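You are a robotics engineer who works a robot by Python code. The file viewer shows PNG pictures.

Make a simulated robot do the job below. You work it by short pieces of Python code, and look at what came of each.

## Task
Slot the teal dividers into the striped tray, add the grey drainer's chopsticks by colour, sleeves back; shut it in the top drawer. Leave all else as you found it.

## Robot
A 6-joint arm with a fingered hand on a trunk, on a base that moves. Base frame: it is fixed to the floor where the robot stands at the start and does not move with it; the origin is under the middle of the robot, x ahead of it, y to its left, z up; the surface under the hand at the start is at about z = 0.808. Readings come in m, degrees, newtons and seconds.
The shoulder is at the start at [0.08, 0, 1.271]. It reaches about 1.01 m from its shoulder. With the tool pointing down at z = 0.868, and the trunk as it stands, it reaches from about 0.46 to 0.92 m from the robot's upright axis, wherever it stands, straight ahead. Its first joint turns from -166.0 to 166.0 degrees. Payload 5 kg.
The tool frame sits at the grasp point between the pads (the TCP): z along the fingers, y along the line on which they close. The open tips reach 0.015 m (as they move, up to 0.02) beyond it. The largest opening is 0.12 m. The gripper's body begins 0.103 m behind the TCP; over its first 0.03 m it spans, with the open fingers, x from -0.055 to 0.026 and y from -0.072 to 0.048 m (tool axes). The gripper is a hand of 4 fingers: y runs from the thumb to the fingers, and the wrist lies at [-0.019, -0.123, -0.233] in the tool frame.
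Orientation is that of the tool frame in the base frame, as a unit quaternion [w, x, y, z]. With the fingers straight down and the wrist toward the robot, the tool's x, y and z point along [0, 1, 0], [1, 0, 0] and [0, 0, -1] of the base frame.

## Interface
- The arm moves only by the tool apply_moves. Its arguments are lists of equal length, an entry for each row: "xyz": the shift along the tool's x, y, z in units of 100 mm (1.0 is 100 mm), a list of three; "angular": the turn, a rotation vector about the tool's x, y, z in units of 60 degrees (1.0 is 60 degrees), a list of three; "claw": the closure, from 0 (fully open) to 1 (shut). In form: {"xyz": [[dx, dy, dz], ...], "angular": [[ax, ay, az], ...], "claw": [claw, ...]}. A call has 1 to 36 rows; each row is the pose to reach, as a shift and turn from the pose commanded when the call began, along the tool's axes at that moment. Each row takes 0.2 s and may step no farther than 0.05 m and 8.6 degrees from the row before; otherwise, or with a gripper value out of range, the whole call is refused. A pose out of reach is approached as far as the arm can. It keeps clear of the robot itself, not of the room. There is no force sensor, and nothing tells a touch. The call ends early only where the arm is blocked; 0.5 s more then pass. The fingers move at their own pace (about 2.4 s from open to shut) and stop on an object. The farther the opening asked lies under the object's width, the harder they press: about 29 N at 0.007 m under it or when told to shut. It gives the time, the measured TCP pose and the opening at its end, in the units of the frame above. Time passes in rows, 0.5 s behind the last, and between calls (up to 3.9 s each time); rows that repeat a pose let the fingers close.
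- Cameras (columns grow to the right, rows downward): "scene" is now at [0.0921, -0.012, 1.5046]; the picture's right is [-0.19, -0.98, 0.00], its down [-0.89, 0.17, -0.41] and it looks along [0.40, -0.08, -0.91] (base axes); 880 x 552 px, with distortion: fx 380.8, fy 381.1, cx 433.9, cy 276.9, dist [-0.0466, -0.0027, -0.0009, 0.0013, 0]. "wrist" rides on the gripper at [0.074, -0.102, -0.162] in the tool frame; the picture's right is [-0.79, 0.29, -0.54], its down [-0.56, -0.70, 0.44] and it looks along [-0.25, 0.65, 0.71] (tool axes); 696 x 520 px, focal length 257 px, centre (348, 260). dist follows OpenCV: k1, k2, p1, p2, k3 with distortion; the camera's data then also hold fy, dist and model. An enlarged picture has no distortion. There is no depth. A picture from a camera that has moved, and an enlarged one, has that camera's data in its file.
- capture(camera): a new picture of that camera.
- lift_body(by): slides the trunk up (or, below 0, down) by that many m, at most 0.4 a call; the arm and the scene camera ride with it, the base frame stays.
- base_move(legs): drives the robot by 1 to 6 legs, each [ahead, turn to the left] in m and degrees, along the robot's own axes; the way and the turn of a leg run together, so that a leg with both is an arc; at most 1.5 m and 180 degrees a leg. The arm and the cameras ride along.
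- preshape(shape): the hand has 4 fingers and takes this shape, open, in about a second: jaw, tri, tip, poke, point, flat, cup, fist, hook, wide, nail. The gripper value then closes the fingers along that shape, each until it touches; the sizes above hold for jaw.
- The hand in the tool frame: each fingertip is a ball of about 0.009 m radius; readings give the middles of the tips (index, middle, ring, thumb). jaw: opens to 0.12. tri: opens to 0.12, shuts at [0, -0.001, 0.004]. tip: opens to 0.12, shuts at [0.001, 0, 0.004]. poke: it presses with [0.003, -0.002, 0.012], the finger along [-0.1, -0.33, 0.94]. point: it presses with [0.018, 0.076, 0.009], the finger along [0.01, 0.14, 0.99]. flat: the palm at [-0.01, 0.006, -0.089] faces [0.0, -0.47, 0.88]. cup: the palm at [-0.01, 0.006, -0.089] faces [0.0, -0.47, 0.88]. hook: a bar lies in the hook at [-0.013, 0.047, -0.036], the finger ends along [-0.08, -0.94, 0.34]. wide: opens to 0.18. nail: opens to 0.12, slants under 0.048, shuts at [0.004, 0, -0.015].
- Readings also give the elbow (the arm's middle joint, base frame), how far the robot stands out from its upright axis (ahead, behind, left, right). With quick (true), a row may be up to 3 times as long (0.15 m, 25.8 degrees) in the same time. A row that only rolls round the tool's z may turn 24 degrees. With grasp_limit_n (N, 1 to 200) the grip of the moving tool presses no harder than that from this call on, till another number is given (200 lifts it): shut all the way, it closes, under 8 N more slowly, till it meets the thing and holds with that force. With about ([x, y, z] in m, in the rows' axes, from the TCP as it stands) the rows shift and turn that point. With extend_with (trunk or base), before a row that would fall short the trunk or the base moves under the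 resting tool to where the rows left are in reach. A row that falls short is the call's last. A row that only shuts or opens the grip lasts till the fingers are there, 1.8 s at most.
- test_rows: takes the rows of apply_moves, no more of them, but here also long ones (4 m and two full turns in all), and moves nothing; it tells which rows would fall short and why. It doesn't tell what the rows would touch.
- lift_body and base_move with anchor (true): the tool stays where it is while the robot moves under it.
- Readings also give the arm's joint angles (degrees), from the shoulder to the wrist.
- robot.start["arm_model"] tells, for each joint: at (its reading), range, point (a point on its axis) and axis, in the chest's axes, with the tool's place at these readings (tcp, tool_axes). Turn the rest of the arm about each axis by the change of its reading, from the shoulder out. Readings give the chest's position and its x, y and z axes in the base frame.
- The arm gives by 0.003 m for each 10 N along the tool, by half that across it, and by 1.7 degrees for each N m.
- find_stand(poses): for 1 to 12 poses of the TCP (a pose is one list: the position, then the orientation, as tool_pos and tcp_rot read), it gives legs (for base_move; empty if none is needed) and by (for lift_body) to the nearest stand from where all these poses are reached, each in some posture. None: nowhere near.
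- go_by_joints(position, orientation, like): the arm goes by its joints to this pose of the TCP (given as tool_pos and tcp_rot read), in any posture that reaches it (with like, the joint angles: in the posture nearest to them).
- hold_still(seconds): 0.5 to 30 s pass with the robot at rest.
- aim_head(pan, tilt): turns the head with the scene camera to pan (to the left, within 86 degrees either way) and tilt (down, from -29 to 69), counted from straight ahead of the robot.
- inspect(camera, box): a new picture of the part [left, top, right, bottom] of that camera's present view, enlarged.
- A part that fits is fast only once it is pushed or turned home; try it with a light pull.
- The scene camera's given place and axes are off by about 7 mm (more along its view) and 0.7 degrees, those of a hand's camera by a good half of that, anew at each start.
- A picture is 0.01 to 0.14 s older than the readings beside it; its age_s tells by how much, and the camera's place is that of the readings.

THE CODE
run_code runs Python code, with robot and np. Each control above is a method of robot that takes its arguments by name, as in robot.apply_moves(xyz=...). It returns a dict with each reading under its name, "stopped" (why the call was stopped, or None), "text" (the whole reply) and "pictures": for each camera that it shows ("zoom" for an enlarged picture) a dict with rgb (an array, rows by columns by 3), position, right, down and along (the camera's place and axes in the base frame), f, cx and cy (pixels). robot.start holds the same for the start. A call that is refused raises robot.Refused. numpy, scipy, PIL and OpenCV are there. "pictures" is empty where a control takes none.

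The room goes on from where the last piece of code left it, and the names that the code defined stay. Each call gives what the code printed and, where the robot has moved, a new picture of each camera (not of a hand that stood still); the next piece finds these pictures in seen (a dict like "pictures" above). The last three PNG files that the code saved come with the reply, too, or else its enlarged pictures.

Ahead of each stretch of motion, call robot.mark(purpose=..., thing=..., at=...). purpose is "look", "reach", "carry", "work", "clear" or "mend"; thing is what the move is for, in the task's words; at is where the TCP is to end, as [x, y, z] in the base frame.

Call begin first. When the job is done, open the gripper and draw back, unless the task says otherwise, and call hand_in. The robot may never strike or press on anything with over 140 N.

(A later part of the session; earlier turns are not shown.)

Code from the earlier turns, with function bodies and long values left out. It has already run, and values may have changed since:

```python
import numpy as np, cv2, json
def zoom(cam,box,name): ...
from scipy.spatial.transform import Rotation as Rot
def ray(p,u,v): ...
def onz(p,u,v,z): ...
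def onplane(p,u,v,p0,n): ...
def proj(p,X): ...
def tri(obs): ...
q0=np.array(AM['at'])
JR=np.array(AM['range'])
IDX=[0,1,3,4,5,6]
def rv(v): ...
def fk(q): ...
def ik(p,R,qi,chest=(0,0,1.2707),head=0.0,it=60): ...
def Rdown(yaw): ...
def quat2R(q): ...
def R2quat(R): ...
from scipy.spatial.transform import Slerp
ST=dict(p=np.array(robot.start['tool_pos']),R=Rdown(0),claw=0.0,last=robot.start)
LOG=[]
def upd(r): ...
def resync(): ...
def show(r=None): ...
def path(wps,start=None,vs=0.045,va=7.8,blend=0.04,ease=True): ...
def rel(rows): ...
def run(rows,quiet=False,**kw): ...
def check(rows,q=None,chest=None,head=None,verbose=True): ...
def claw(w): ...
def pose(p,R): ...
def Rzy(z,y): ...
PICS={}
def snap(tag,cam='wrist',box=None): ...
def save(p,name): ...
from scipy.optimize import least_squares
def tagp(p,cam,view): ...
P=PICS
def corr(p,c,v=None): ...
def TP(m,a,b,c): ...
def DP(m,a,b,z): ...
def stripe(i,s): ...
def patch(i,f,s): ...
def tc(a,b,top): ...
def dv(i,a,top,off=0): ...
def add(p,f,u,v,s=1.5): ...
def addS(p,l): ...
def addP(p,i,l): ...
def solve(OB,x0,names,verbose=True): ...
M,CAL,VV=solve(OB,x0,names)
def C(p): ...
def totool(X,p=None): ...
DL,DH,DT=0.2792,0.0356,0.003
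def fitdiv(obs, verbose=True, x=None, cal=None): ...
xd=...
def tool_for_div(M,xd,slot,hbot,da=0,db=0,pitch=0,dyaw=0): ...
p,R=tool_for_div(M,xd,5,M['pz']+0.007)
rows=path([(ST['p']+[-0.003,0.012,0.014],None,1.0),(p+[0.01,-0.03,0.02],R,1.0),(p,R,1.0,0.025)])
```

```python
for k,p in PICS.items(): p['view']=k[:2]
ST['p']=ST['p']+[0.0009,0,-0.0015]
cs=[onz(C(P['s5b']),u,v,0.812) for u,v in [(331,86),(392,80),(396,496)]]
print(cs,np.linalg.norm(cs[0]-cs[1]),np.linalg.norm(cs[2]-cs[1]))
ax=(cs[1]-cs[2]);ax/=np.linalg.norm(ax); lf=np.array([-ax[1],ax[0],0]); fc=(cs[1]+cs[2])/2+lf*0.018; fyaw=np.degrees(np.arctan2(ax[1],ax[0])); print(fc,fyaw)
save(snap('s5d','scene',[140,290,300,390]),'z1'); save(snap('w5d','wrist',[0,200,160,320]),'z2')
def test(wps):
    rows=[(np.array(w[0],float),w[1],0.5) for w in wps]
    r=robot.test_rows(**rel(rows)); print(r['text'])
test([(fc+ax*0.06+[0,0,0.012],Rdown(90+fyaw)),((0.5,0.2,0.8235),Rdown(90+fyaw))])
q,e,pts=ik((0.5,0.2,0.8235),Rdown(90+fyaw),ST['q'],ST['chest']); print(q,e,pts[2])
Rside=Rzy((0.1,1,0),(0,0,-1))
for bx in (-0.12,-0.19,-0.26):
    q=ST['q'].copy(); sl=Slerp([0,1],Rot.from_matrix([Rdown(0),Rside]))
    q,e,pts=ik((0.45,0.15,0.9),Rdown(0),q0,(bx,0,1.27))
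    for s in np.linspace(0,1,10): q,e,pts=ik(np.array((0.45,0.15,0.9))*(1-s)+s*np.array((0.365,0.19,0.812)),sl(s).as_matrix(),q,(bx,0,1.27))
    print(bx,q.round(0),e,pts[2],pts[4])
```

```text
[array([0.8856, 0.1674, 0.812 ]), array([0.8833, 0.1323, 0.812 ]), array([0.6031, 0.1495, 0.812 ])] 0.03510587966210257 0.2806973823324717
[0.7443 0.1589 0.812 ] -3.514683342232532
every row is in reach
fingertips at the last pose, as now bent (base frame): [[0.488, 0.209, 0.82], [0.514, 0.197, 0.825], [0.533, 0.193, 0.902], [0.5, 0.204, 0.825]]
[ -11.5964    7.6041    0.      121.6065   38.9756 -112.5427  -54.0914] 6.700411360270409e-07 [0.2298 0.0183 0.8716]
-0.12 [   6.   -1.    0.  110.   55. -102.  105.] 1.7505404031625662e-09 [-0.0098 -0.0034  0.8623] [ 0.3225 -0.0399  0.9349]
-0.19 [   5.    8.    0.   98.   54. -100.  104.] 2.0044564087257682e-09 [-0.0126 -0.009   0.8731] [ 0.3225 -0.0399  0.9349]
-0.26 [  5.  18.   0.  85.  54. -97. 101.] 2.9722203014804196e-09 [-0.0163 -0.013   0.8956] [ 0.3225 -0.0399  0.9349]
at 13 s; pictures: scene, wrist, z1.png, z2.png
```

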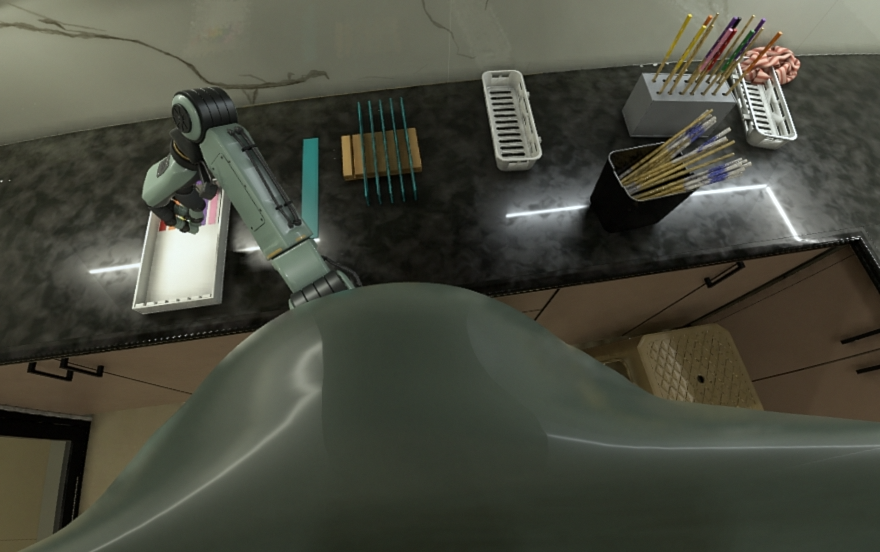

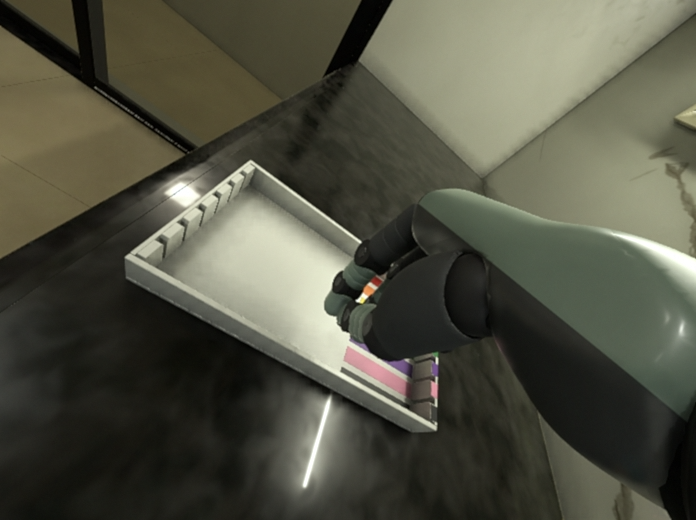

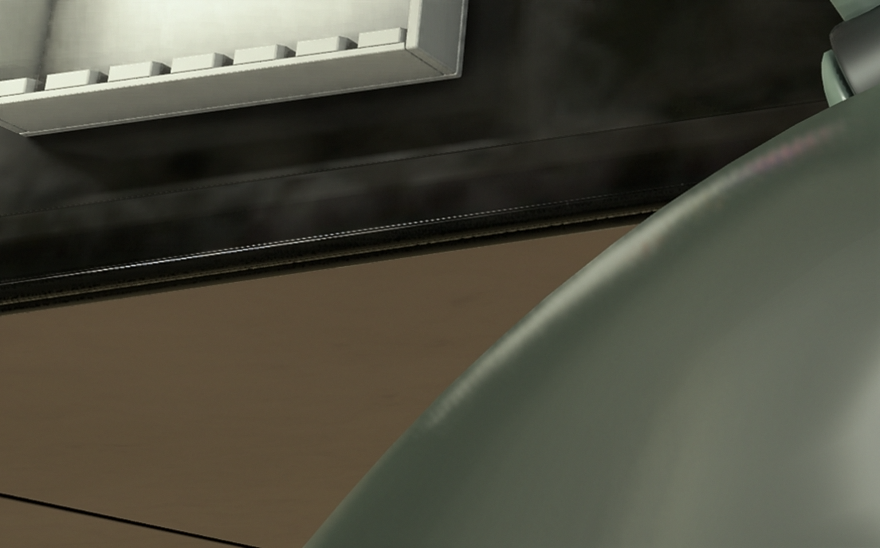

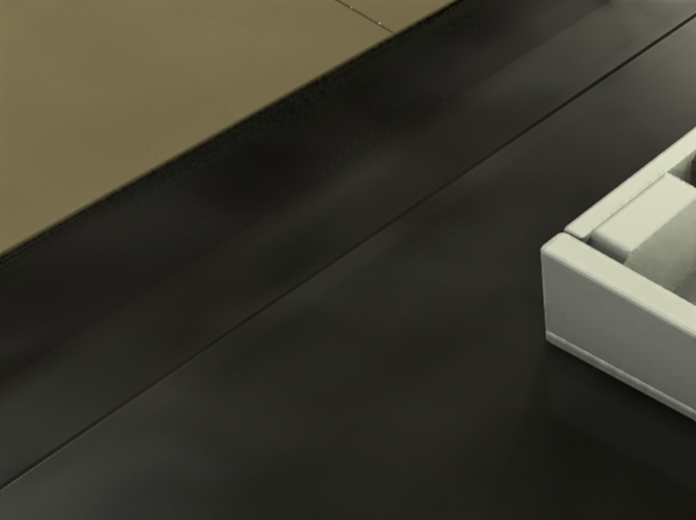

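```python
def lineplane(p,a,b):
    o,d1=ray(p,*a); _,d2=ray(p,*b); n=np.cross(d1,d2); return o,n/np.linalg.norm(n)
def line2(p1,a1,b1,p2,a2,b2):
    o,n=lineplane(p1,a1,b1)
    return [onplane(p2,*a,o,n) for a in (a2,b2)]
print('seam',line2(C(P['s5d']),(0,215),(820,100),C(P['w5d']),(0,490),(696,13)))
print('edge',line2(C(P['s5d']),(0,283),(480,214),C(P['w5d']),(0,257),(462,0)))
for z in (0.808,0.81): print(z,onz(C(P['s5d']),0,283,z),onz(C(P['s5d']),480,214,z),onz(C(P['w5d']),0,257,z),onz(C(P['w5d']),462,0,z), 'seam',onz(C(P['s5d']),0,215,z),onz(C(P['w5d']),0,490,z))
```

```text
seam [array([0.4599, 0.3028, 0.8109]), array([0.4651, 0.423 , 0.8112])]
edge [array([0.4351, 0.3283, 0.8106]), array([0.4384, 0.3999, 0.8101])]
0.808 [0.4441 0.5138 0.808 ] [0.4367 0.3436 0.808 ] [0.4336 0.329  0.808 ] [0.4372 0.4011 0.808 ] seam [0.4706 0.5171 0.808 ] [0.4585 0.3032 0.808 ]
0.81 [0.4432 0.5123 0.81  ] [0.4359 0.3426 0.81  ] [0.4347 0.3284 0.81  ] [0.4384 0.3999 0.81  ] seam [0.4697 0.5156 0.81  ] [0.4594 0.3029 0.81  ]
at 13 s; pictures: none, as the robot has not moved
```

```python
gp=fc+ax*0.05; gp[2]=0.8243; Rf=Rdown(90+fyaw)
robot.mark(purpose='mend',thing='fallen teal divider',at=gp.tolist())
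rows=path([(gp+[-0.01,0.015,0.05],Rf,None),(gp+[0,0,0.012],Rf,None,0.025),(gp,Rf,None,0.006)])
rows=[(p,R,claw(0.044)) for p,R,c in rows]
check(rows); run(rows,grasp_limit_n=5); print(ST['last']['fingertips'])
run([(gp,Rf,1.0)]); print(ST['last']['fingertips'])
save(snap('w6c','wrist',[270,250,416,360]),'z1'); save(snap('s6c','scene',[270,125,350,180]),'z2')
```

```text
n 12 err 0.0 qmin [ -23.   34.    0.   54.   36. -103.  -78.] qmax [ -3.  48.   0.  88.  38. -96. -50.] maxstep 5.5 elbow low [0.3804 0.1034 0.9563]
t 16.1 pos [0.7959, 0.156, 0.8248] dpos mm [1.7 0.2 0.5] drot [ 0.11 -0.    0.08] w 0.0421 q [-2.7, 47.6, 0.0, 54.4, 37.0, -95.9, -77.9] chest [0.0596, -0.0002, 1.2699] stop None
[[0.0108, 0.0308, 0.0054], [-0.0105, 0.0307, 0.0055], [-0.0333, -0.0075, -0.0654], [-0.0003, -0.0325, 0.0044]]
t 18.0 pos [0.7961, 0.1559, 0.8253] dpos mm [1.9 0.1 1. ] drot [ 0.    0.   -0.04] w 0.0134 q [-2.8, 47.6, 0.0, 54.6, 37.0, -95.9, -77.8] chest [0.0595, -0.0003, 1.2699] stop None
[[0.0115, 0.0121, 0.0055], [-0.0108, 0.0174, 0.0055], [-0.0333, -0.0086, -0.0715], [-0.0004, -0.0198, 0.0039]]
at 18 s; pictures: scene, wrist, z1.png, z2.png
```

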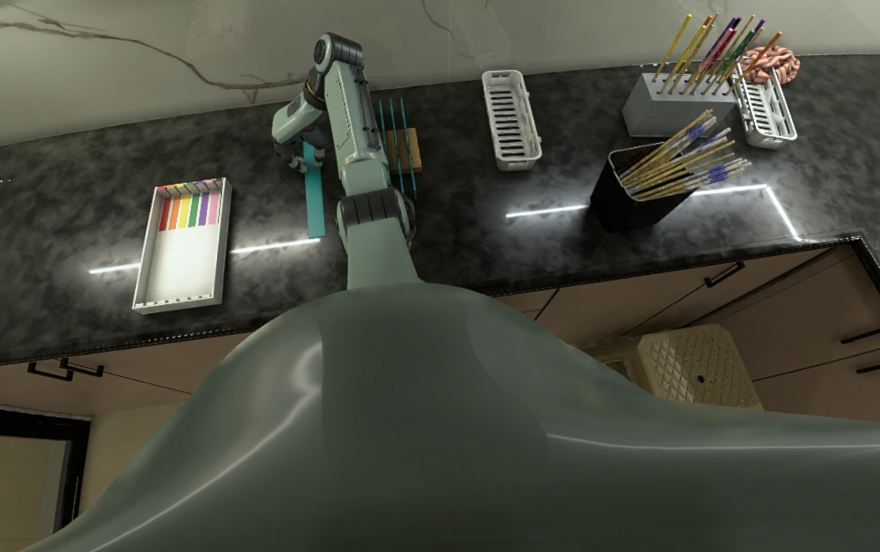

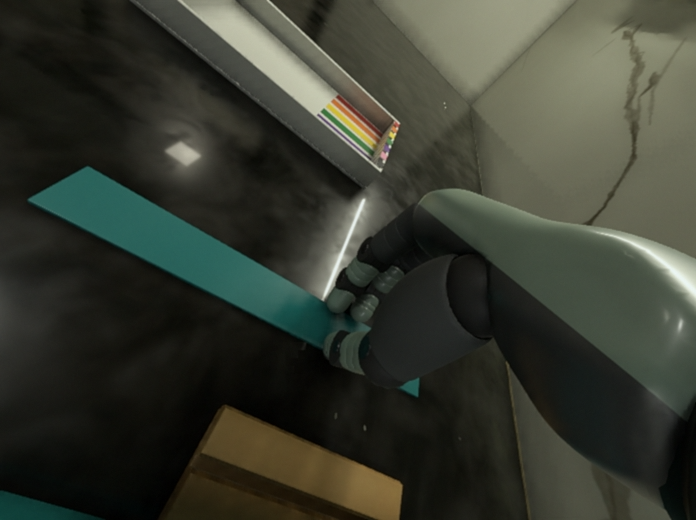

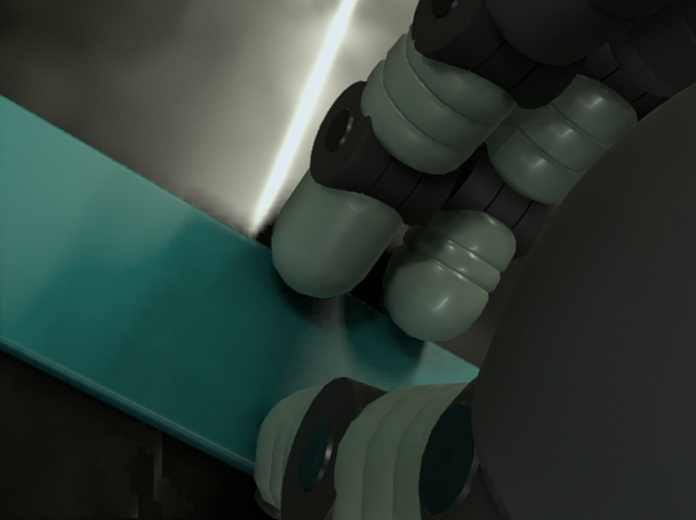

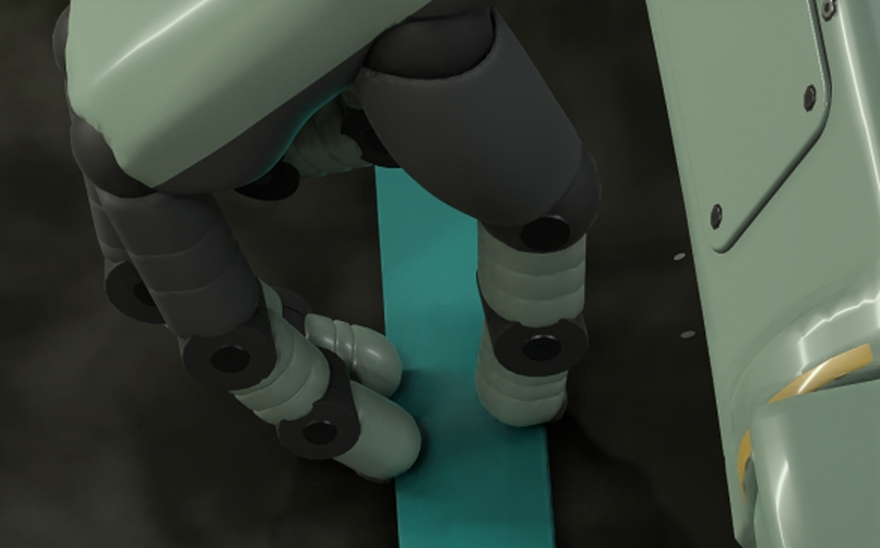

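```python
gp2=gp+[0,0,-0.0015]
robot.mark(purpose='mend',thing='fallen teal divider',at=(gp2-ax*0.278).tolist())
rows=[(gp2,Rf,1.0)]+path([(gp2-ax*0.20,Rf,1.0)],start=(gp2,Rf,1.0),vs=0.025)
run(rows); print(ST['last']['fingertips'])
w=snap('w7')
```

```text
t 20.6 pos [0.5947, 0.1686, 0.8248] dpos mm [0.1 0.5 2. ] drot [-0.01 -0.23  0.19] w 0.0135 q [-5.5, 18.4, 0.0, 106.0, 39.8, -111.8, -61.7] chest [0.0594, -0.0004, 1.2699] stop None
[[0.0115, 0.0121, 0.0055], [-0.0108, 0.0174, 0.0055], [-0.0327, -0.0064, -0.0761], [-0.001, -0.0206, 0.0041]]
at 21 s; pictures: scene, wrist
```

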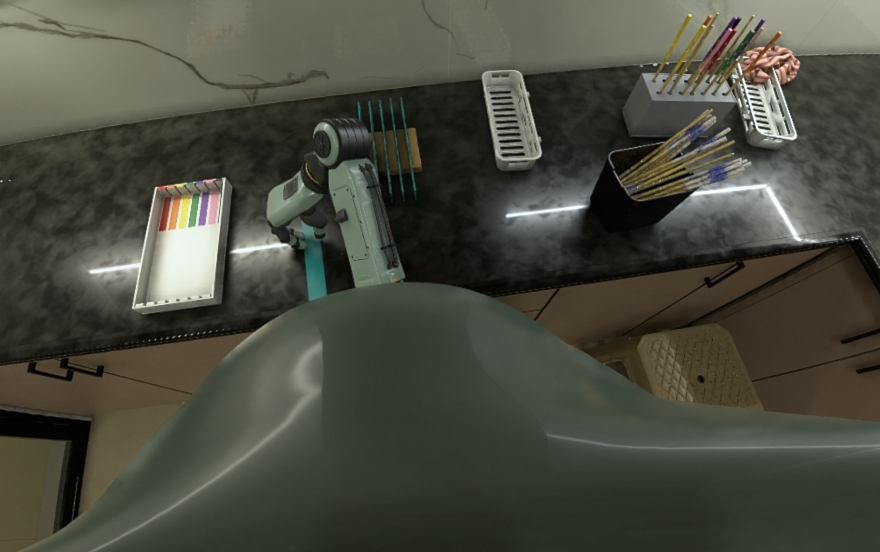

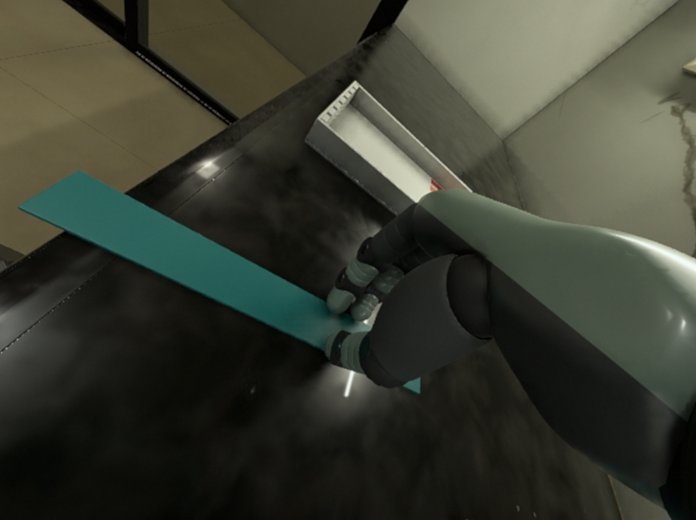

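```python
a=onz(C(w),79,170,0.813); b=onz(C(w),19,208,0.813); e1=onz(C(w),124,193,0.81); e2=onz(C(w),0,272,0.81); f=onz(C(w),420,393,0.813)
print(a,b,f,'edge',e1,e2)
ne=(a+b)/2; ex=np.interp(ne[1],[e2[1],e1[1]],[e2[0],e1[0]]); oh=ex-ne[0]; print('overhang',oh)
d=0.103-oh; assert 0.06<d<0.095
gp3=ST['p']-ax*d
rows=path([(gp3,Rf,1.0)],vs=0.02)+[(gp3+[0,0,0.003],Rf,1.0),(gp3+[0,0,0.012],Rf,1.0),(gp3+[0,0,0.03],Rf,claw(0.025)),(gp3+[0,0,0.05],Rf,claw(0.025))]
check(rows); run(rows)
w=snap('w8')
```

```text
[0.403  0.1765 0.813 ] [0.4048 0.1409 0.813 ] [0.6854 0.1495 0.813 ] edge [0.4255 0.1796 0.81  ] [0.4225 0.1119 0.81  ]
overhang 0.020640672112264336
n 11 err 0.041 qmin [  -7.    9.    0.  106.   40. -115.  -61.] qmax [  -6.   18.    0.  124.   44. -112.  -51.] maxstep 3.1 elbow low [0.2373 0.0122 0.8732]
t 23.1 pos [0.5124, 0.1749, 0.8321] dpos mm [ -0.    1.8 -40.7] drot [ 0.22 -0.24 -0.15] w 0.0225 q [-7.3, 9.0, 0.0, 121.4, 41.1, -115.2, -55.9] chest [0.0596, -0.0002, 1.2699] stop None
!!! SHORT time: 23.1
tool_pos: [0.5124, 0.1749, 0.8321]
tcp_rot: [0.002, 0.032, 0.999, 0.002]
gripper_width: 0.0225
shape: tri
fingertips: [[0.0108, 0.0214, 0.0051], [-0.0107, 0.0215, 0.0056], [-0.0335, -0.0091, -0.0674], [0.0001, -0.0221, 0.0035]]
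joint angles: [-7.3, 9.0, 0.0, 121.4, 41.1, -115.2, -55.9]
elbow: [0.2408, 0.0136, 0.8762]
out of reach, approached as far as the arm can: row 10 (row 10: joint 5 at its end (1 is at the shoulder); short by 0.02 m and 0.0 degrees)
joints allow a turn about the tool's z of: [120.0, 0.0]
trunk travel left (down, up): [-0.55, 0.29]
robot x, y, heading: [0.0581, -0.0008, 0.0]
stands out: [0.52, 0.296, 0.338, 0.338]
chest position: [0.0596, -0.0002, 1.2699]
chest axes: [[1.0, 0.0, -0.0001], [0.0, 1.0, -0.0001], [0.0001, 0.0001, 1.0]]
head pan, tilt: [-11.1, 65.7]
Traceback (most recent call last):
  File "code23", line 8, in <module>
    check(rows); run(rows)
                 ~~~^^^^^^
  File "code6", line 55, in run
    print('!!! SHORT',r['text']); raise RuntimeError('move fell short')
                                  ^^^^^^^^^^^^^^^^^^^^^^^^^^^^^^^^^^^^^
RuntimeError: move fell short
at 23 s; pictures: scene, wrist
```

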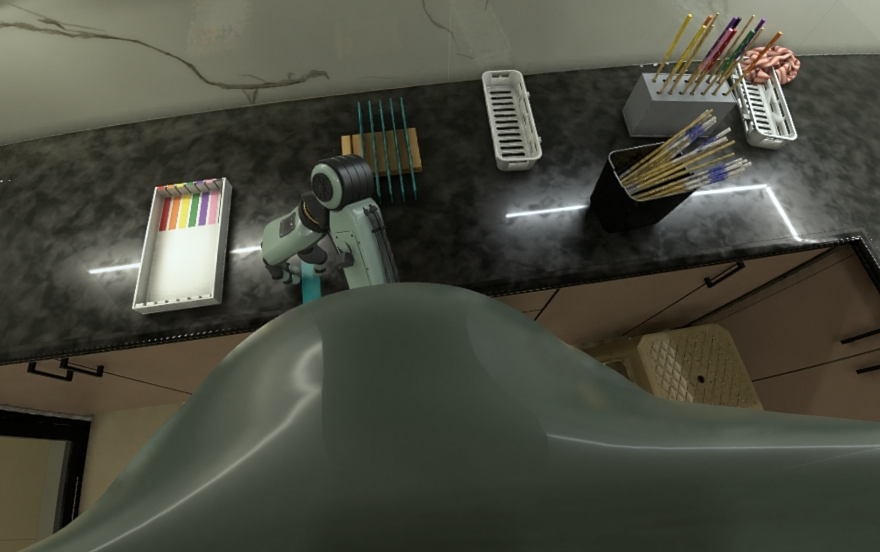

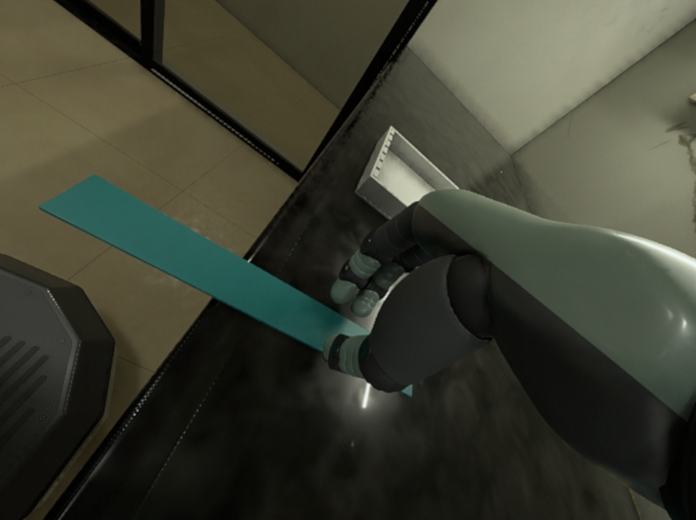

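```python
resync()
w=snap('w8'); wa=snap('w8a','wrist',[20,150,160,255]); wb=snap('w8b','wrist',[180,220,320,325]); save(wa,'z1'); save(wb,'z2')
def hand_spheres(w=0.02,ring=False):
    h=w/2; S=[]
    for x in (0.011,-0.011)+((-0.035,) if ring else ()):
        S+=[(x,h+0.009,0.005,0.0095),(x,h+0.015,-0.003,0.0095),(x,h+0.021,-0.010,0.011),(x,0.85*h+0.029,-0.023,0.011),(x,0.7*h+0.036,-0.036,0.012),(x,0.35*h+0.038,-0.06,0.012),(x,0.036,-0.085,0.014)]
    S+=[(-0.035,0.036,-0.085,0.014),(-0.035,0.03,-0.05,0.013),(-0.034,0.005,-0.045,0.012),(-0.033,-0.008,-0.065,0.01)]
    S+=[(0,-h-0.009,0.004,0.0095),(0,-h-0.016,-0.008,0.0105),(0,-h-0.023,-0.021,0.012),(0,-0.8*h-0.030,-0.038,0.012),(0,-0.6*h-0.037,-0.055,0.014),(0,-0.3*h-0.042,-0.08,0.018),(0,-0.045,-0.11,0.022)]
    for x in (0.003,-0.033): S+=[(x,0.022,-0.108,0.026),(x,-0.005,-0.125,0.026),(x,-0.035,-0.14,0.027)]
    S+=[(-0.019,-0.065,-0.157,0.04),(-0.019,-0.093,-0.193,0.042),(-0.019,-0.123,-0.233,0.052),(0.078,-0.112,-0.173,0.028),(0.04,-0.10,-0.18,0.02)]
    return np.array(S)
def box(c,size,yaw=0): return ('box',np.array(c,float),np.array(size,float)/2,rv([0,0,np.radians(yaw)]))
def cap(a,b,r): return ('cap',np.array(a,float),np.array(b,float),r)
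def sdist(o,X):
    if o[0]=='box':
        d=np.abs((X-o[1])@o[3])-o[2]; return np.linalg.norm(np.maximum(d,0),axis=1)+np.minimum(d.max(1),0)
    ab=o[2]-o[1]; t=np.clip((X-o[1])@ab/(ab@ab),0,1); return np.linalg.norm(X-o[1]-t[:,None]*ab,axis=1)-o[3]
CY=-2.7; CX=np.array([np.cos(np.radians(CY)),np.sin(np.radians(CY)),0]); CYv=np.array([-CX[1],CX[0],0])
OBS=dict(counter=box(np.array([0.417,0,0.405])+CX*0.35,(0.7,3,0.81),CY),wall=box(np.array([1.015,0,1.3])+CX*0.1,(0.2,3,1.2),CY),
 tray=box((M['tx'],M['ty'],0.83),(0.29,0.16,0.04),np.degrees(M['tyaw'])),stand=box((M['dx'],M['dy']-0.013,0.831),(0.28,0.11,0.043),-3),
 basket=box((0.82,-0.32,0.835),(0.29,0.11,0.06),-3),holder=box((0.53,-0.5,0.885),(0.13,0.14,0.16),-3),hsticks=box((0.5,-0.56,0.99),(0.17,0.13,0.13),-3))
def robot_spheres(p,R,pts,w,extra=None,ring=False):
    H=hand_spheres(w,ring)
    if extra is not None: H=np.vstack([H,extra])
    X=(R@H[:,:3].T).T+p; r=H[:,3]
    sh,el,wr=pts[1],pts[2],pts[4]
    A=[el+(wr-el)*s for s in np.linspace(0,1,9)]+[el+(sh-el)*s for s in np.linspace(0.12,0.7,5)]
    return np.vstack([X,A]),np.r_[r,[0.06]+[0.055]*13],len(H)
def clear(rows,obs=None,q=None,chest=None,head=None,extra=None,verbose=True,ring=False):
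    obs=OBS if obs is None else obs
    q=ST['q'].copy() if q is None else q; chest=ST['chest'] if chest is None else chest; head=ST['head'] if head is None else head
    best={}; worst=0; qs=[]
    for k,(p,R,c) in enumerate(rows):
        q,e,pts=ik(p,R,q,chest,head); worst=max(worst,e); qs.append(q)
        X,r,n=robot_spheres(p,R,pts,0.12*(1-c),extra,ring)
        for nm,o in obs.items():
            d=sdist(o,X)-r; i=d.argmin()
            if nm not in best or d[i]<best[nm][0]: best[nm]=(round(float(d[i]),4),k,int(i) if i<n else 'arm%d'%(i-n))
    qs=np.array(qs); mg=np.minimum(qs-JR[:,0],JR[:,1]-qs)[:,IDX].min()
    if verbose: print('n',len(rows),'ikerr',round(worst,4),'limit margin',round(mg,1),'qend',qs[-1].round(0),'maxstep',np.abs(np.diff(qs,axis=0)).max().round(1) if len(qs)>1 else 0,{k:v for k,v in best.items() if v[0]<0.05})
    return worst,best,qs
def go(rows,**kw):
    e,b,qs=clear(rows,extra=kw.pop('extra',None),obs=kw.pop('obs',None))
    assert e<1e-3,'out of reach'
    return run(rows,**kw)
def jrows(qa,qb,c,chest=None,head=None,vs=0.04,va=7.5):
    chest=ST['chest'] if chest is None else chest; head=ST['head'] if head is None else head; Rc=rv([0,0,np.radians(head)])
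    out=[]
    for s in np.linspace(0,1,13)[1:]:
        p,R,_,_=fk(np.array(qa)*(1-s)+s*np.array(qb)); out.append((Rc@p+chest,Rc@R,c))
    return out
```

```text
at 23 s; pictures: z1.png, z2.png
```

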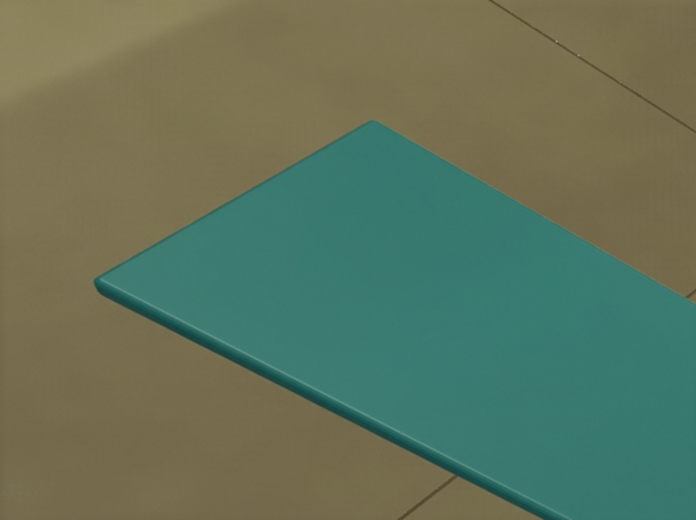

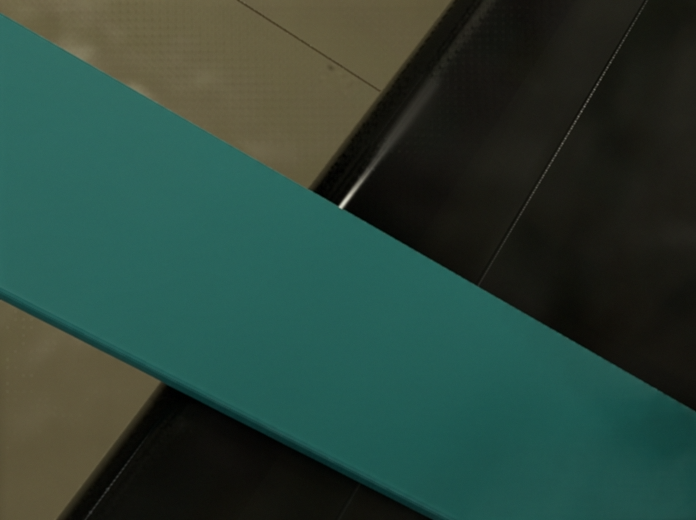

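```python
zt=0.813
nr=onz(C(wa),95,281,zt); nl=onz(C(wa),373,119,zt); l2=onz(C(wb),696,410,zt); e1=onz(C(wb),341,208,0.81); e0=onz(C(wb),310,188,0.805)
print(nr,nl,l2,np.linalg.norm(nr-nl),'edge',e1,e0)
ax=l2-nl; ax/=np.linalg.norm(ax); lf=np.array([-ax[1],ax[0],0]); print(np.degrees(np.arctan2(ax[1],ax[0])),'overhang',(e1-nl)@ax)
Rside=Rzy(lf,(0,0,-1))
sp=nr+ax*0.058+lf*(0.009-0.0045); sp[2]=0.8115; print(sp)
OBS['plate']=box((nr+nl)/2+ax*0.14-[0,0,0.0015],(0.28,0.036,0.003),np.degrees(np.arctan2(ax[1],ax[0])))
Rt=rv([0,np.radians(-18),0])@ST['R']; p1=ST['p']+[0.02,0,0.07]
rows=path([(ST['p']+[0.006,0,0.015],rv([0,np.radians(-6),0])@ST['R'],claw(0.022)),(p1,Rt,claw(0.022))])
e,b,qs=clear(rows); q1=qs[-1]
ch2=ST['chest']+[-0.26,0,0]; p2=p1+[-0.26,0,0]
pre=sp-lf*0.045
qg,e,_=ik(pre,Rside,[5,8,0,98,54,-100,104],ch2); print(qg,e)
rows2=path(jrows(q1,qg,claw(0.022),ch2),start=(p2,Rt,claw(0.022)))
clear(rows2,q=q1,chest=ch2); print(np.array([r[0] for r in rows2[::3]]))
clear(path([(sp,Rside,None)],start=(pre,Rside,claw(0.016))),q=qg,chest=ch2);
```

```text
[0.3214 0.1558 0.813 ] [0.3217 0.1909 0.813 ] [0.4933 0.1887 0.813 ] 0.035110093493974315 edge [0.4283 0.1912 0.81  ] [0.4227 0.1946 0.805 ]
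-0.7371257196054168 overhang 0.1065631905674256
[0.3794 0.1596 0.8115]
n 5 ikerr 0.0 limit margin 0.4 qend [  -9.    9.    0.  135.   37. -112.  -60.] maxstep 4.7 {'counter': (0.0117, 0, 0), 'plate': (0.0099, 0, 18)}
[  13.8822   16.3918    0.       87.5093   55.1866 -108.7248   93.5658] 1.1139068088667644e-07
n 27 ikerr 0.0 limit margin 2.5 qend [  14.   16.    0.   88.   55. -109.   94.] maxstep 6.2 {'counter': (0.0025, 22, 25), 'plate': (-0.0036, 19, 7)}
[[0.2724 0.1746 0.9003]
 [0.2725 0.1725 0.8836]
 [0.2747 0.1716 0.8705]
 [0.281  0.171  0.8619]
 [0.2924 0.169  0.856 ]
 [0.3088 0.1639 0.8504]
 [0.3291 0.1546 0.8432]
 [0.3511 0.1404 0.8325]
 [0.3722 0.1215 0.8173]]
n 3 ikerr 0.0 limit margin 7.3 qend [   9.   15.    0.   89.   55. -105.   97.] maxstep 2.3 {'counter': (0.0112, 0, 26), 'plate': (0.006, 2, 0)}
at 23 s; pictures: none, as the robot has not moved
```

```python
sp=nr+ax*0.054+lf*(0.009-0.0045); sp[2]=0.8115
robot.mark(purpose='mend',thing='fallen teal divider',at=sp.tolist())
go(rows)
r=robot.base_move(legs=[[-0.26,0]]); upd(r); resync(); show()
save(snap('s9','scene'),'z1')
pre=sp-lf*0.04
qg,e,_=ik(pre,Rside,[5,8,0,98,54,-100,104],ST['chest'],ST['head'])
wp=jrows(ST['q'],qg,claw(0.022))
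wp=[(p+np.array([-0.02,-0.05,0.01])*np.sin(np.pi*(k+1)/12)**1.0*min(1,(k+1)/7),R,c) for k,(p,R,c) in enumerate(wp)]
rows2=path(wp)
e,b,qs=clear(rows2)
assert e<1e-3 and b['plate'][0]>0.01 and b['counter'][0]>0.006
print(robot.test_rows(**rel(rows2))['text'])
run(rows2)
```

```text
n 5 ikerr 0.0 limit margin 0.4 qend [  -9.    9.    0.  135.   37. -112.  -60.] maxstep 4.7 {'counter': (0.0117, 0, 0), 'plate': (0.0099, 0, 18)}
t 24.8 pos [0.5328, 0.1741, 0.904] dpos mm [ 0.4 -0.8  1.9] drot [ 0.02  0.04 -0.08] w 0.0224 q [-8.4, 9.2, 0.0, 134.9, 37.0, -112.5, -59.6] chest [0.0595, -0.0003, 1.2699] stop None
t 27.1 pos [0.2744, 0.1745, 0.9041] dpos mm [0. 0. 0.] drot [0. 0. 0.] w 0.0224 q [-8.4, 9.2, 0.0, 134.9, 37.1, -112.6, -59.6] chest [-0.1986, -0.0006, 1.2703] stop None
n 27 ikerr 0.0059 limit margin 0.0 qend [  13.   15.    0.   89.   55. -109.   94.] maxstep 6.3 {'counter': (0.0121, 23, 25), 'plate': (0.0179, 22, 0)}
Traceback (most recent call last):
  File "code26", line 13, in <module>
    assert e<1e-3 and b['plate'][0]>0.01 and b['counter'][0]>0.006
           ^^^^^^^^^^^^^^^^^^^^^^^^^^^^^^^^^^^^^^^^^^^^^^^^^^^^^^^
AssertionError
at 27 s; pictures: scene, wrist, z1.png
```

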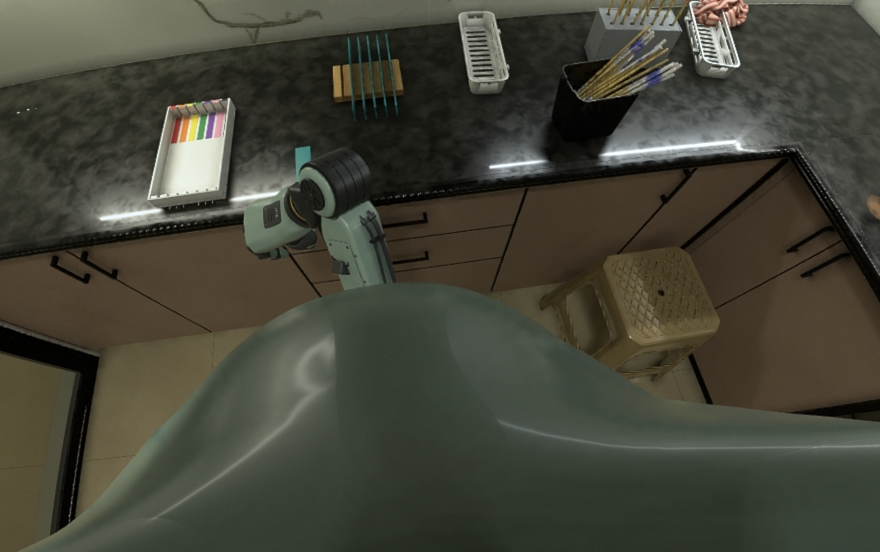

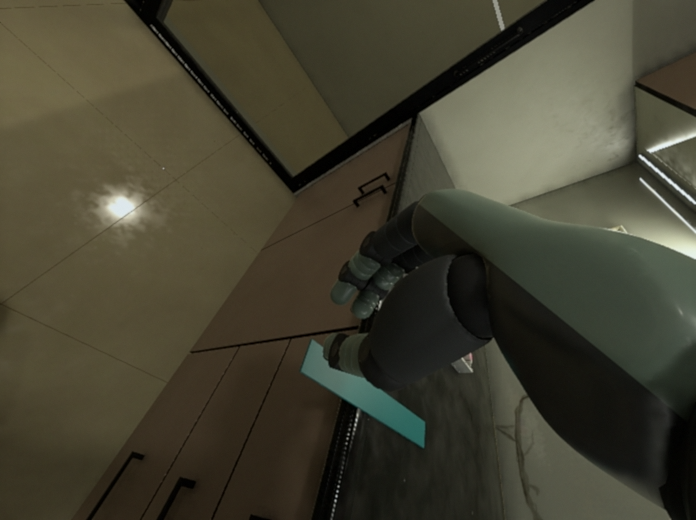

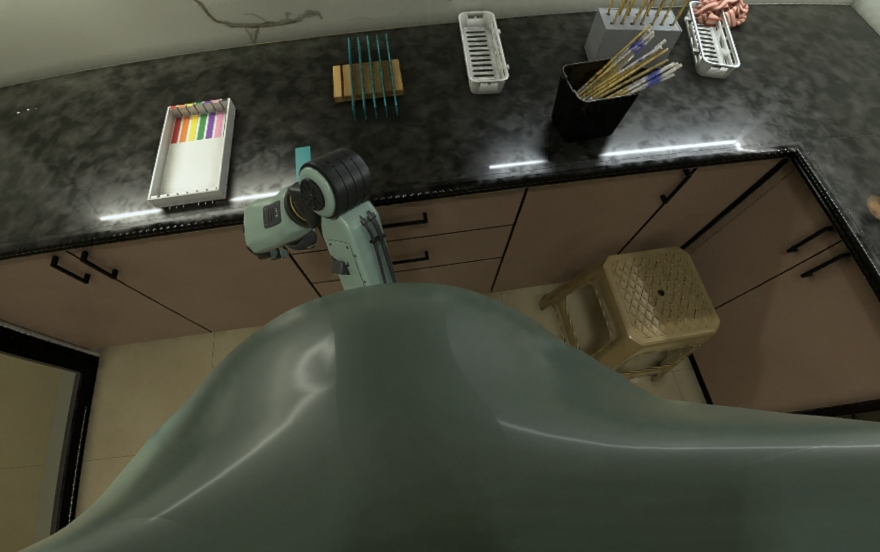

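```python
save(snap('s9a','scene',[330,160,550,300]),'z1'); save(snap('s9b','scene',[520,220,760,390]),'z2'); save(snap('w9a','wrist',[70,330,370,520]),'z3'); snap('w9'); snap('s9c','scene',[540,0,760,145])
best=None
for bx in (-0.02,0,0.01):
  for by in (-0.06,-0.04,-0.03):
    for bz in (-0.02,0,0.015):
      wp=jrows(ST['q'],qg,claw(0.022))
      wp=[(p+np.array([bx,by,bz])*np.sin(np.pi*(k+1)/12)*min(1,(k+1)/7),R,c) for k,(p,R,c) in enumerate(wp)]
      rr=path(wp); e,b,qs=clear(rr,verbose=False)
      print(bx,by,bz,round(e,4),qs[:,5].min().round(1),b['plate'][0],b['counter'][0])
```

```text
-0.02 -0.06 -0.02 0.0 -113.6 0.0217 0.0115
-0.02 -0.06 0 0.0042 -115.0 0.0213 0.012
-0.02 -0.06 0.015 0.0145 -115.0 0.021 0.0121
-0.02 -0.04 -0.02 0.0 -112.6 0.0081 0.0118
-0.02 -0.04 0 0.0 -114.1 0.0129 0.0123
-0.02 -0.04 0.015 0.0042 -115.0 0.0146 0.0123
-0.02 -0.03 -0.02 0.0 -112.6 0.0014 0.012
-0.02 -0.03 0 0.0 -113.4 0.0084 0.0124
-0.02 -0.03 0.015 0.0 -114.9 0.0111 0.0124
0 -0.06 -0.02 0.0 -112.7 0.0216 0.0037
0 -0.06 0 0.0 -114.7 0.0212 0.0053
0 -0.06 0.015 0.0078 -115.0 0.021 0.0071
0 -0.04 -0.02 0.0 -112.6 0.0078 0.0041
0 -0.04 0 0.0 -113.3 0.0128 0.0057
0 -0.04 0.015 0.0 -114.7 0.0145 0.0074
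0 -0.03 -0.02 0.0 -112.6 0.0013 0.0043
0 -0.03 0 0.0 -112.6 0.0082 0.0058
0 -0.03 0.015 0.0 -114.0 0.011 0.0076
0.01 -0.06 -0.02 0.0 -112.6 0.021 -0.0007
0.01 -0.06 0 0.0 -114.2 0.0212 0.0019
0.01 -0.06 0.015 0.0043 -115.0 0.0209 0.0038
0.01 -0.04 -0.02 0.0 -112.6 0.0078 -0.0003
0.01 -0.04 0 0.0 -112.9 0.0127 0.0022
0.01 -0.04 0.015 0.0 -114.3 0.0144 0.0042
0.01 -0.03 -0.02 0.0 -112.6 0.0012 -0.0001
0.01 -0.03 0 0.0 -112.6 0.0082 0.0024
0.01 -0.03 0.015 0.0 -113.6 0.0109 0.0043
at 27 s; pictures: z1.png, z2.png, z3.png
```

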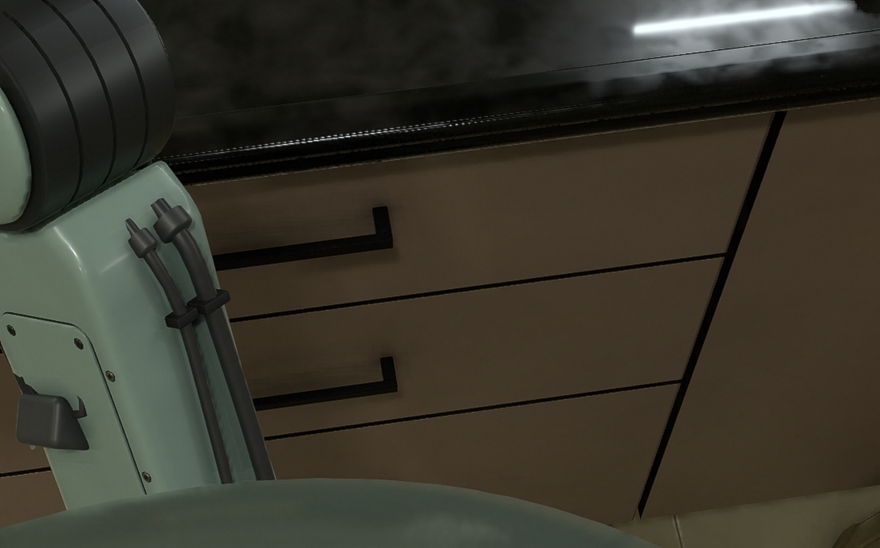

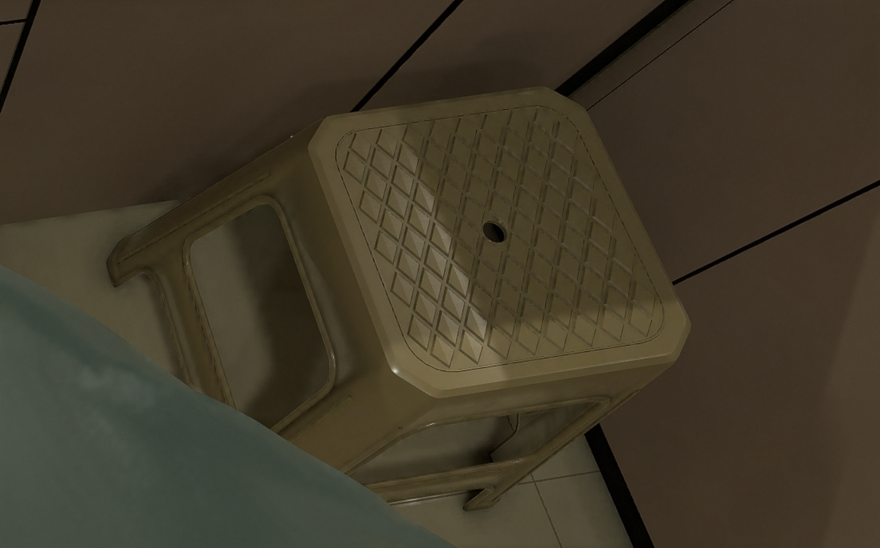

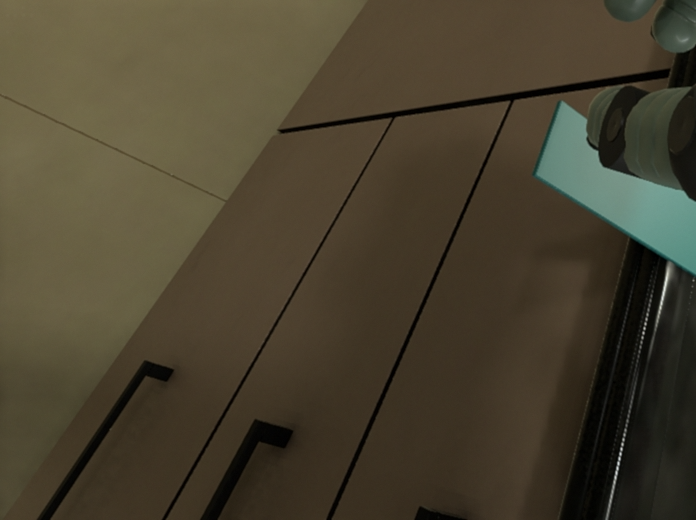

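```python
wp=jrows(ST['q'],qg,claw(0.022))
wp=[(p+np.array([-0.02,-0.055,-0.015])*np.sin(np.pi*(k+1)/12)*min(1,(k+1)/7),R,c) for k,(p,R,c) in enumerate(wp)]
rows2=path(wp)
t=robot.test_rows(**rel(rows2))['text']; print(t); assert t.startswith('every row')
go(rows2); print(ST['last']['fingertips'])
save(snap('wAa','wrist',[200,180,460,400]),'z1'); save(snap('sAa','scene',[250,130,400,260]),'z2'); snap('wA')
```

```text
would fall short: row 25, 26, 27 (row 25: joint 6 at its end (1 is at the shoulder); short by 0.003 m and 92.0 degrees; another posture of the arm reaches the last pose; with extend_with the robot looks for a place from which the rows are in reach)
fingertips at the last pose, as now bent (base frame): [[0.386, 0.124, 0.791], [0.364, 0.124, 0.791], [0.342, 0.054, 0.819], [0.375, 0.123, 0.832]]
Traceback (most recent call last):
  File "code28", line 5, in <module>
    t=robot.test_rows(**rel(rows2))['text']; print(t); assert t.startswith('every row')
                                                              ~~~~~~~~~~~~^^^^^^^^^^^^^
AssertionError
at 27 s; pictures: scene, wrist
```

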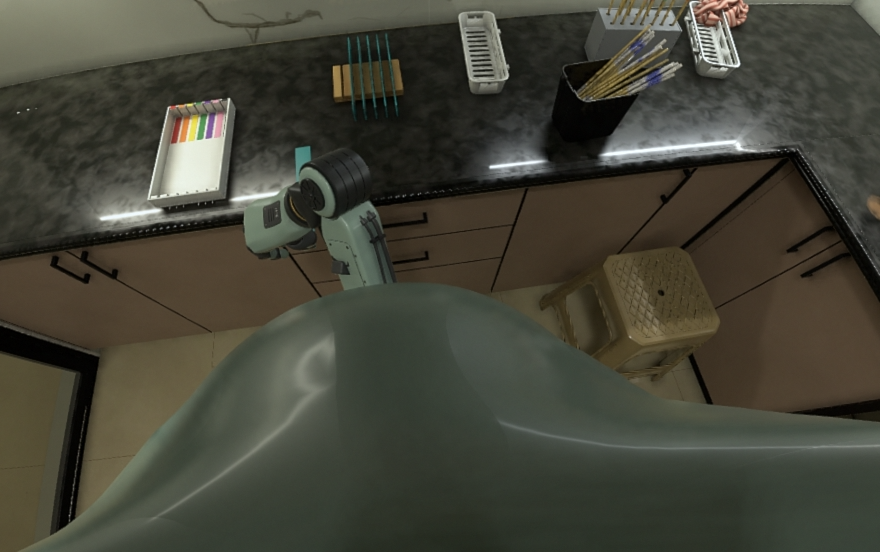

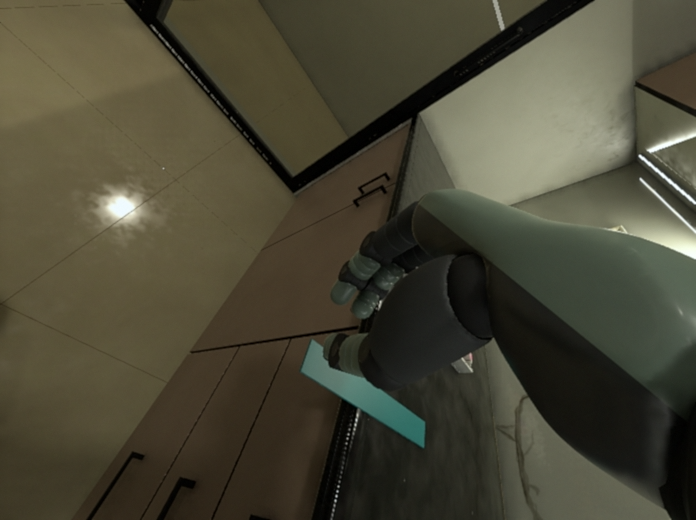

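```python
def rel(rows):
    xyz=[];ang=[];cl=[];prev=np.zeros(3)
    for p,R,c in rows:
        xyz.append((ST['R'].T@(p-ST['p'])/0.1).tolist())
        v=Rot.from_matrix(ST['R'].T@R).as_rotvec(); n=np.linalg.norm(v)
        if n>1e-6:
            v2=v*(1-2*np.pi/n)
            if np.linalg.norm(v2-prev)<np.linalg.norm(v-prev): v=v2
        prev=v; ang.append((np.degrees(v)/60).tolist()); cl.append(float(np.clip(c,0,1)))
    return dict(xyz=xyz,angular=ang,claw=cl)
print([round(np.linalg.norm(a)*60) for a in rel(rows2)['angular']])
t=robot.test_rows(**rel(rows2))['text']; print(t); assert t.startswith('every row')
def run(rows,quiet=False,**kw):
    r=None
    while rows:
        part,rows=rows[:36],rows[36:]
        r=robot.apply_moves(**rel(part),**kw)
        ST['p'],ST['R'],ST['claw']=np.array(part[-1][0],float),part[-1][1],part[-1][2]
        upd(r); LOG.append({k:v for k,v in r.items() if k!='pictures'})
        if not quiet: show(r)
        if r['stopped'] or np.linalg.norm(ST['mp']-ST['p'])>0.008:
            print('!!! SHORT',r['text']); raise RuntimeError('move fell short')
    return r
go(rows2); print(ST['last']['fingertips'])
save(snap('wAa','wrist',[200,180,460,400]),'z1'); save(snap('sAa','scene',[250,130,400,260]),'z2'); snap('wA')
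```

```text
[2, 8, 15, 23, 30, 38, 46, 53, 61, 69, 76, 84, 92, 99, 107, 115, 122, 130, 138, 145, 153, 160, 168, 176, 183, 189, 191]
every row is in reach
fingertips at the last pose, as now bent (base frame): [[0.386, 0.124, 0.791], [0.364, 0.124, 0.791], [0.342, 0.054, 0.819], [0.375, 0.123, 0.832]]
n 27 ikerr 0.0 limit margin 1.2 qend [  13.   15.    0.   89.   55. -109.   94.] maxstep 6.8 {'counter': (0.0116, 22, 25), 'plate': (0.0192, 20, 0)}
t 32.7 pos [0.3756, 0.1193, 0.8105] dpos mm [ 0.7 -0.3 -1. ] drot [ 0.    0.16 -0.07] w 0.0224 q [13.5, 15.2, 0.0, 88.9, 55.2, -108.6, 94.1] chest [-0.1978, 0.0015, 1.27] stop None
[[0.0109, 0.0203, 0.005], [-0.011, 0.0201, 0.0062], [-0.0325, -0.008, -0.0651], [0.0001, -0.021, 0.0042]]
at 33 s; pictures: scene, wrist, z1.png, z2.png
```

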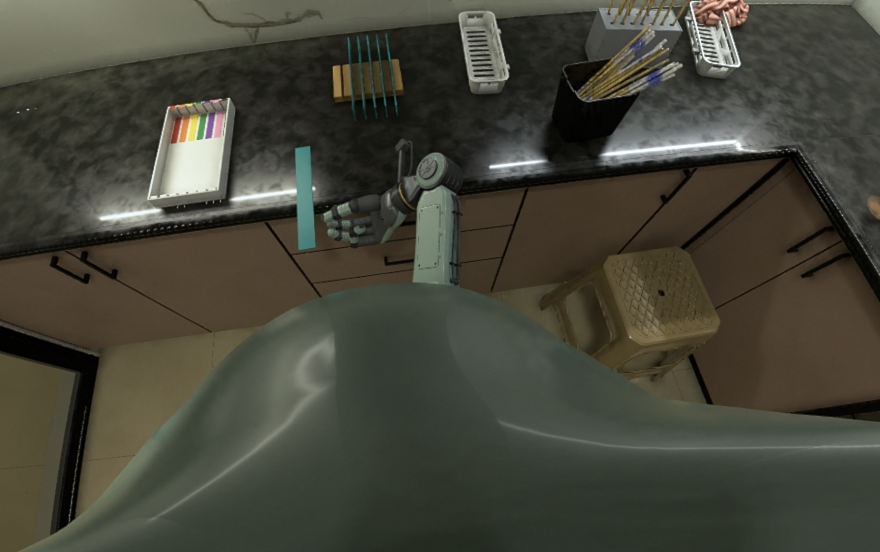

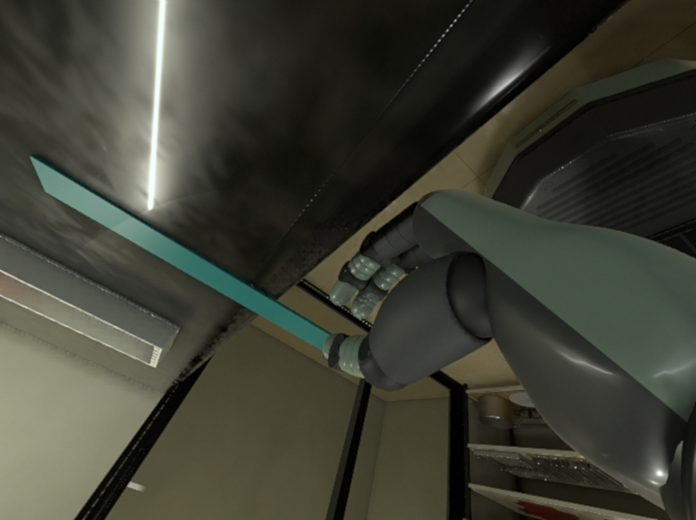

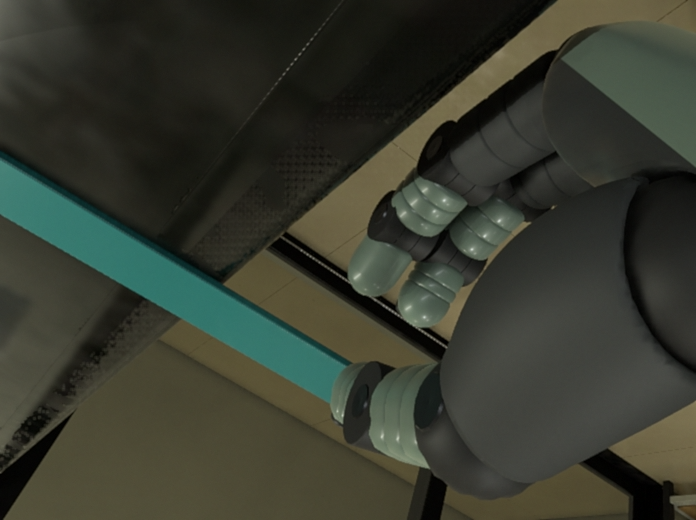

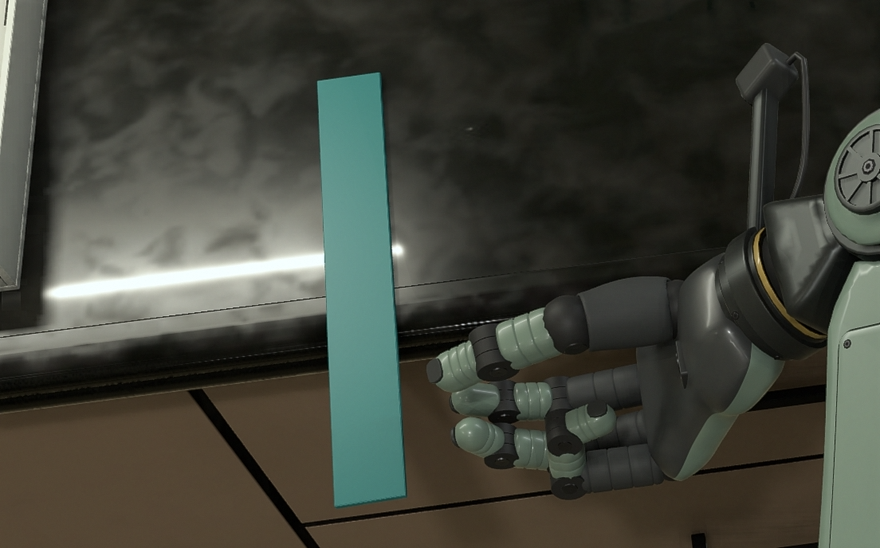

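```python
wb=snap('wAb','wrist',[10,130,126,217]); save(wb,'z1')
print(tri([(C(P['sAa']),380,72),(C(P['wA']),31,155.5)]),tri([(C(P['sAa']),317,81),(C(P['wA']),45,192)]))
print([onz(C(P['sAa']),u,v,0.813) for u,v in [(335,505),(406,495),(380,72)]])
print(proj(C(P['wAa']),[nr+ax*s for s in (0.06,0.1,0.16)]),proj(C(wb),[nr+ax*0.28,nl+ax*0.28]))
```

```text
(array([0.6066, 0.1529, 0.8079]), [0.0009778178626603724, 0.0009778178626605333]) (array([0.6066, 0.1885, 0.8088]), [0.0005340269605345115, 0.0005340269605345303])
[array([0.3237, 0.191 , 0.813 ]), array([0.3225, 0.1558, 0.813 ]), array([0.6027, 0.1516, 0.813 ])]
[[316.0114 362.4262]
 [219.8272 305.5978]
 [ 56.2328 208.9416]] [[111.4522 197.993 ]
 [208.1463 406.2352]]
at 33 s; pictures: z1.png
```

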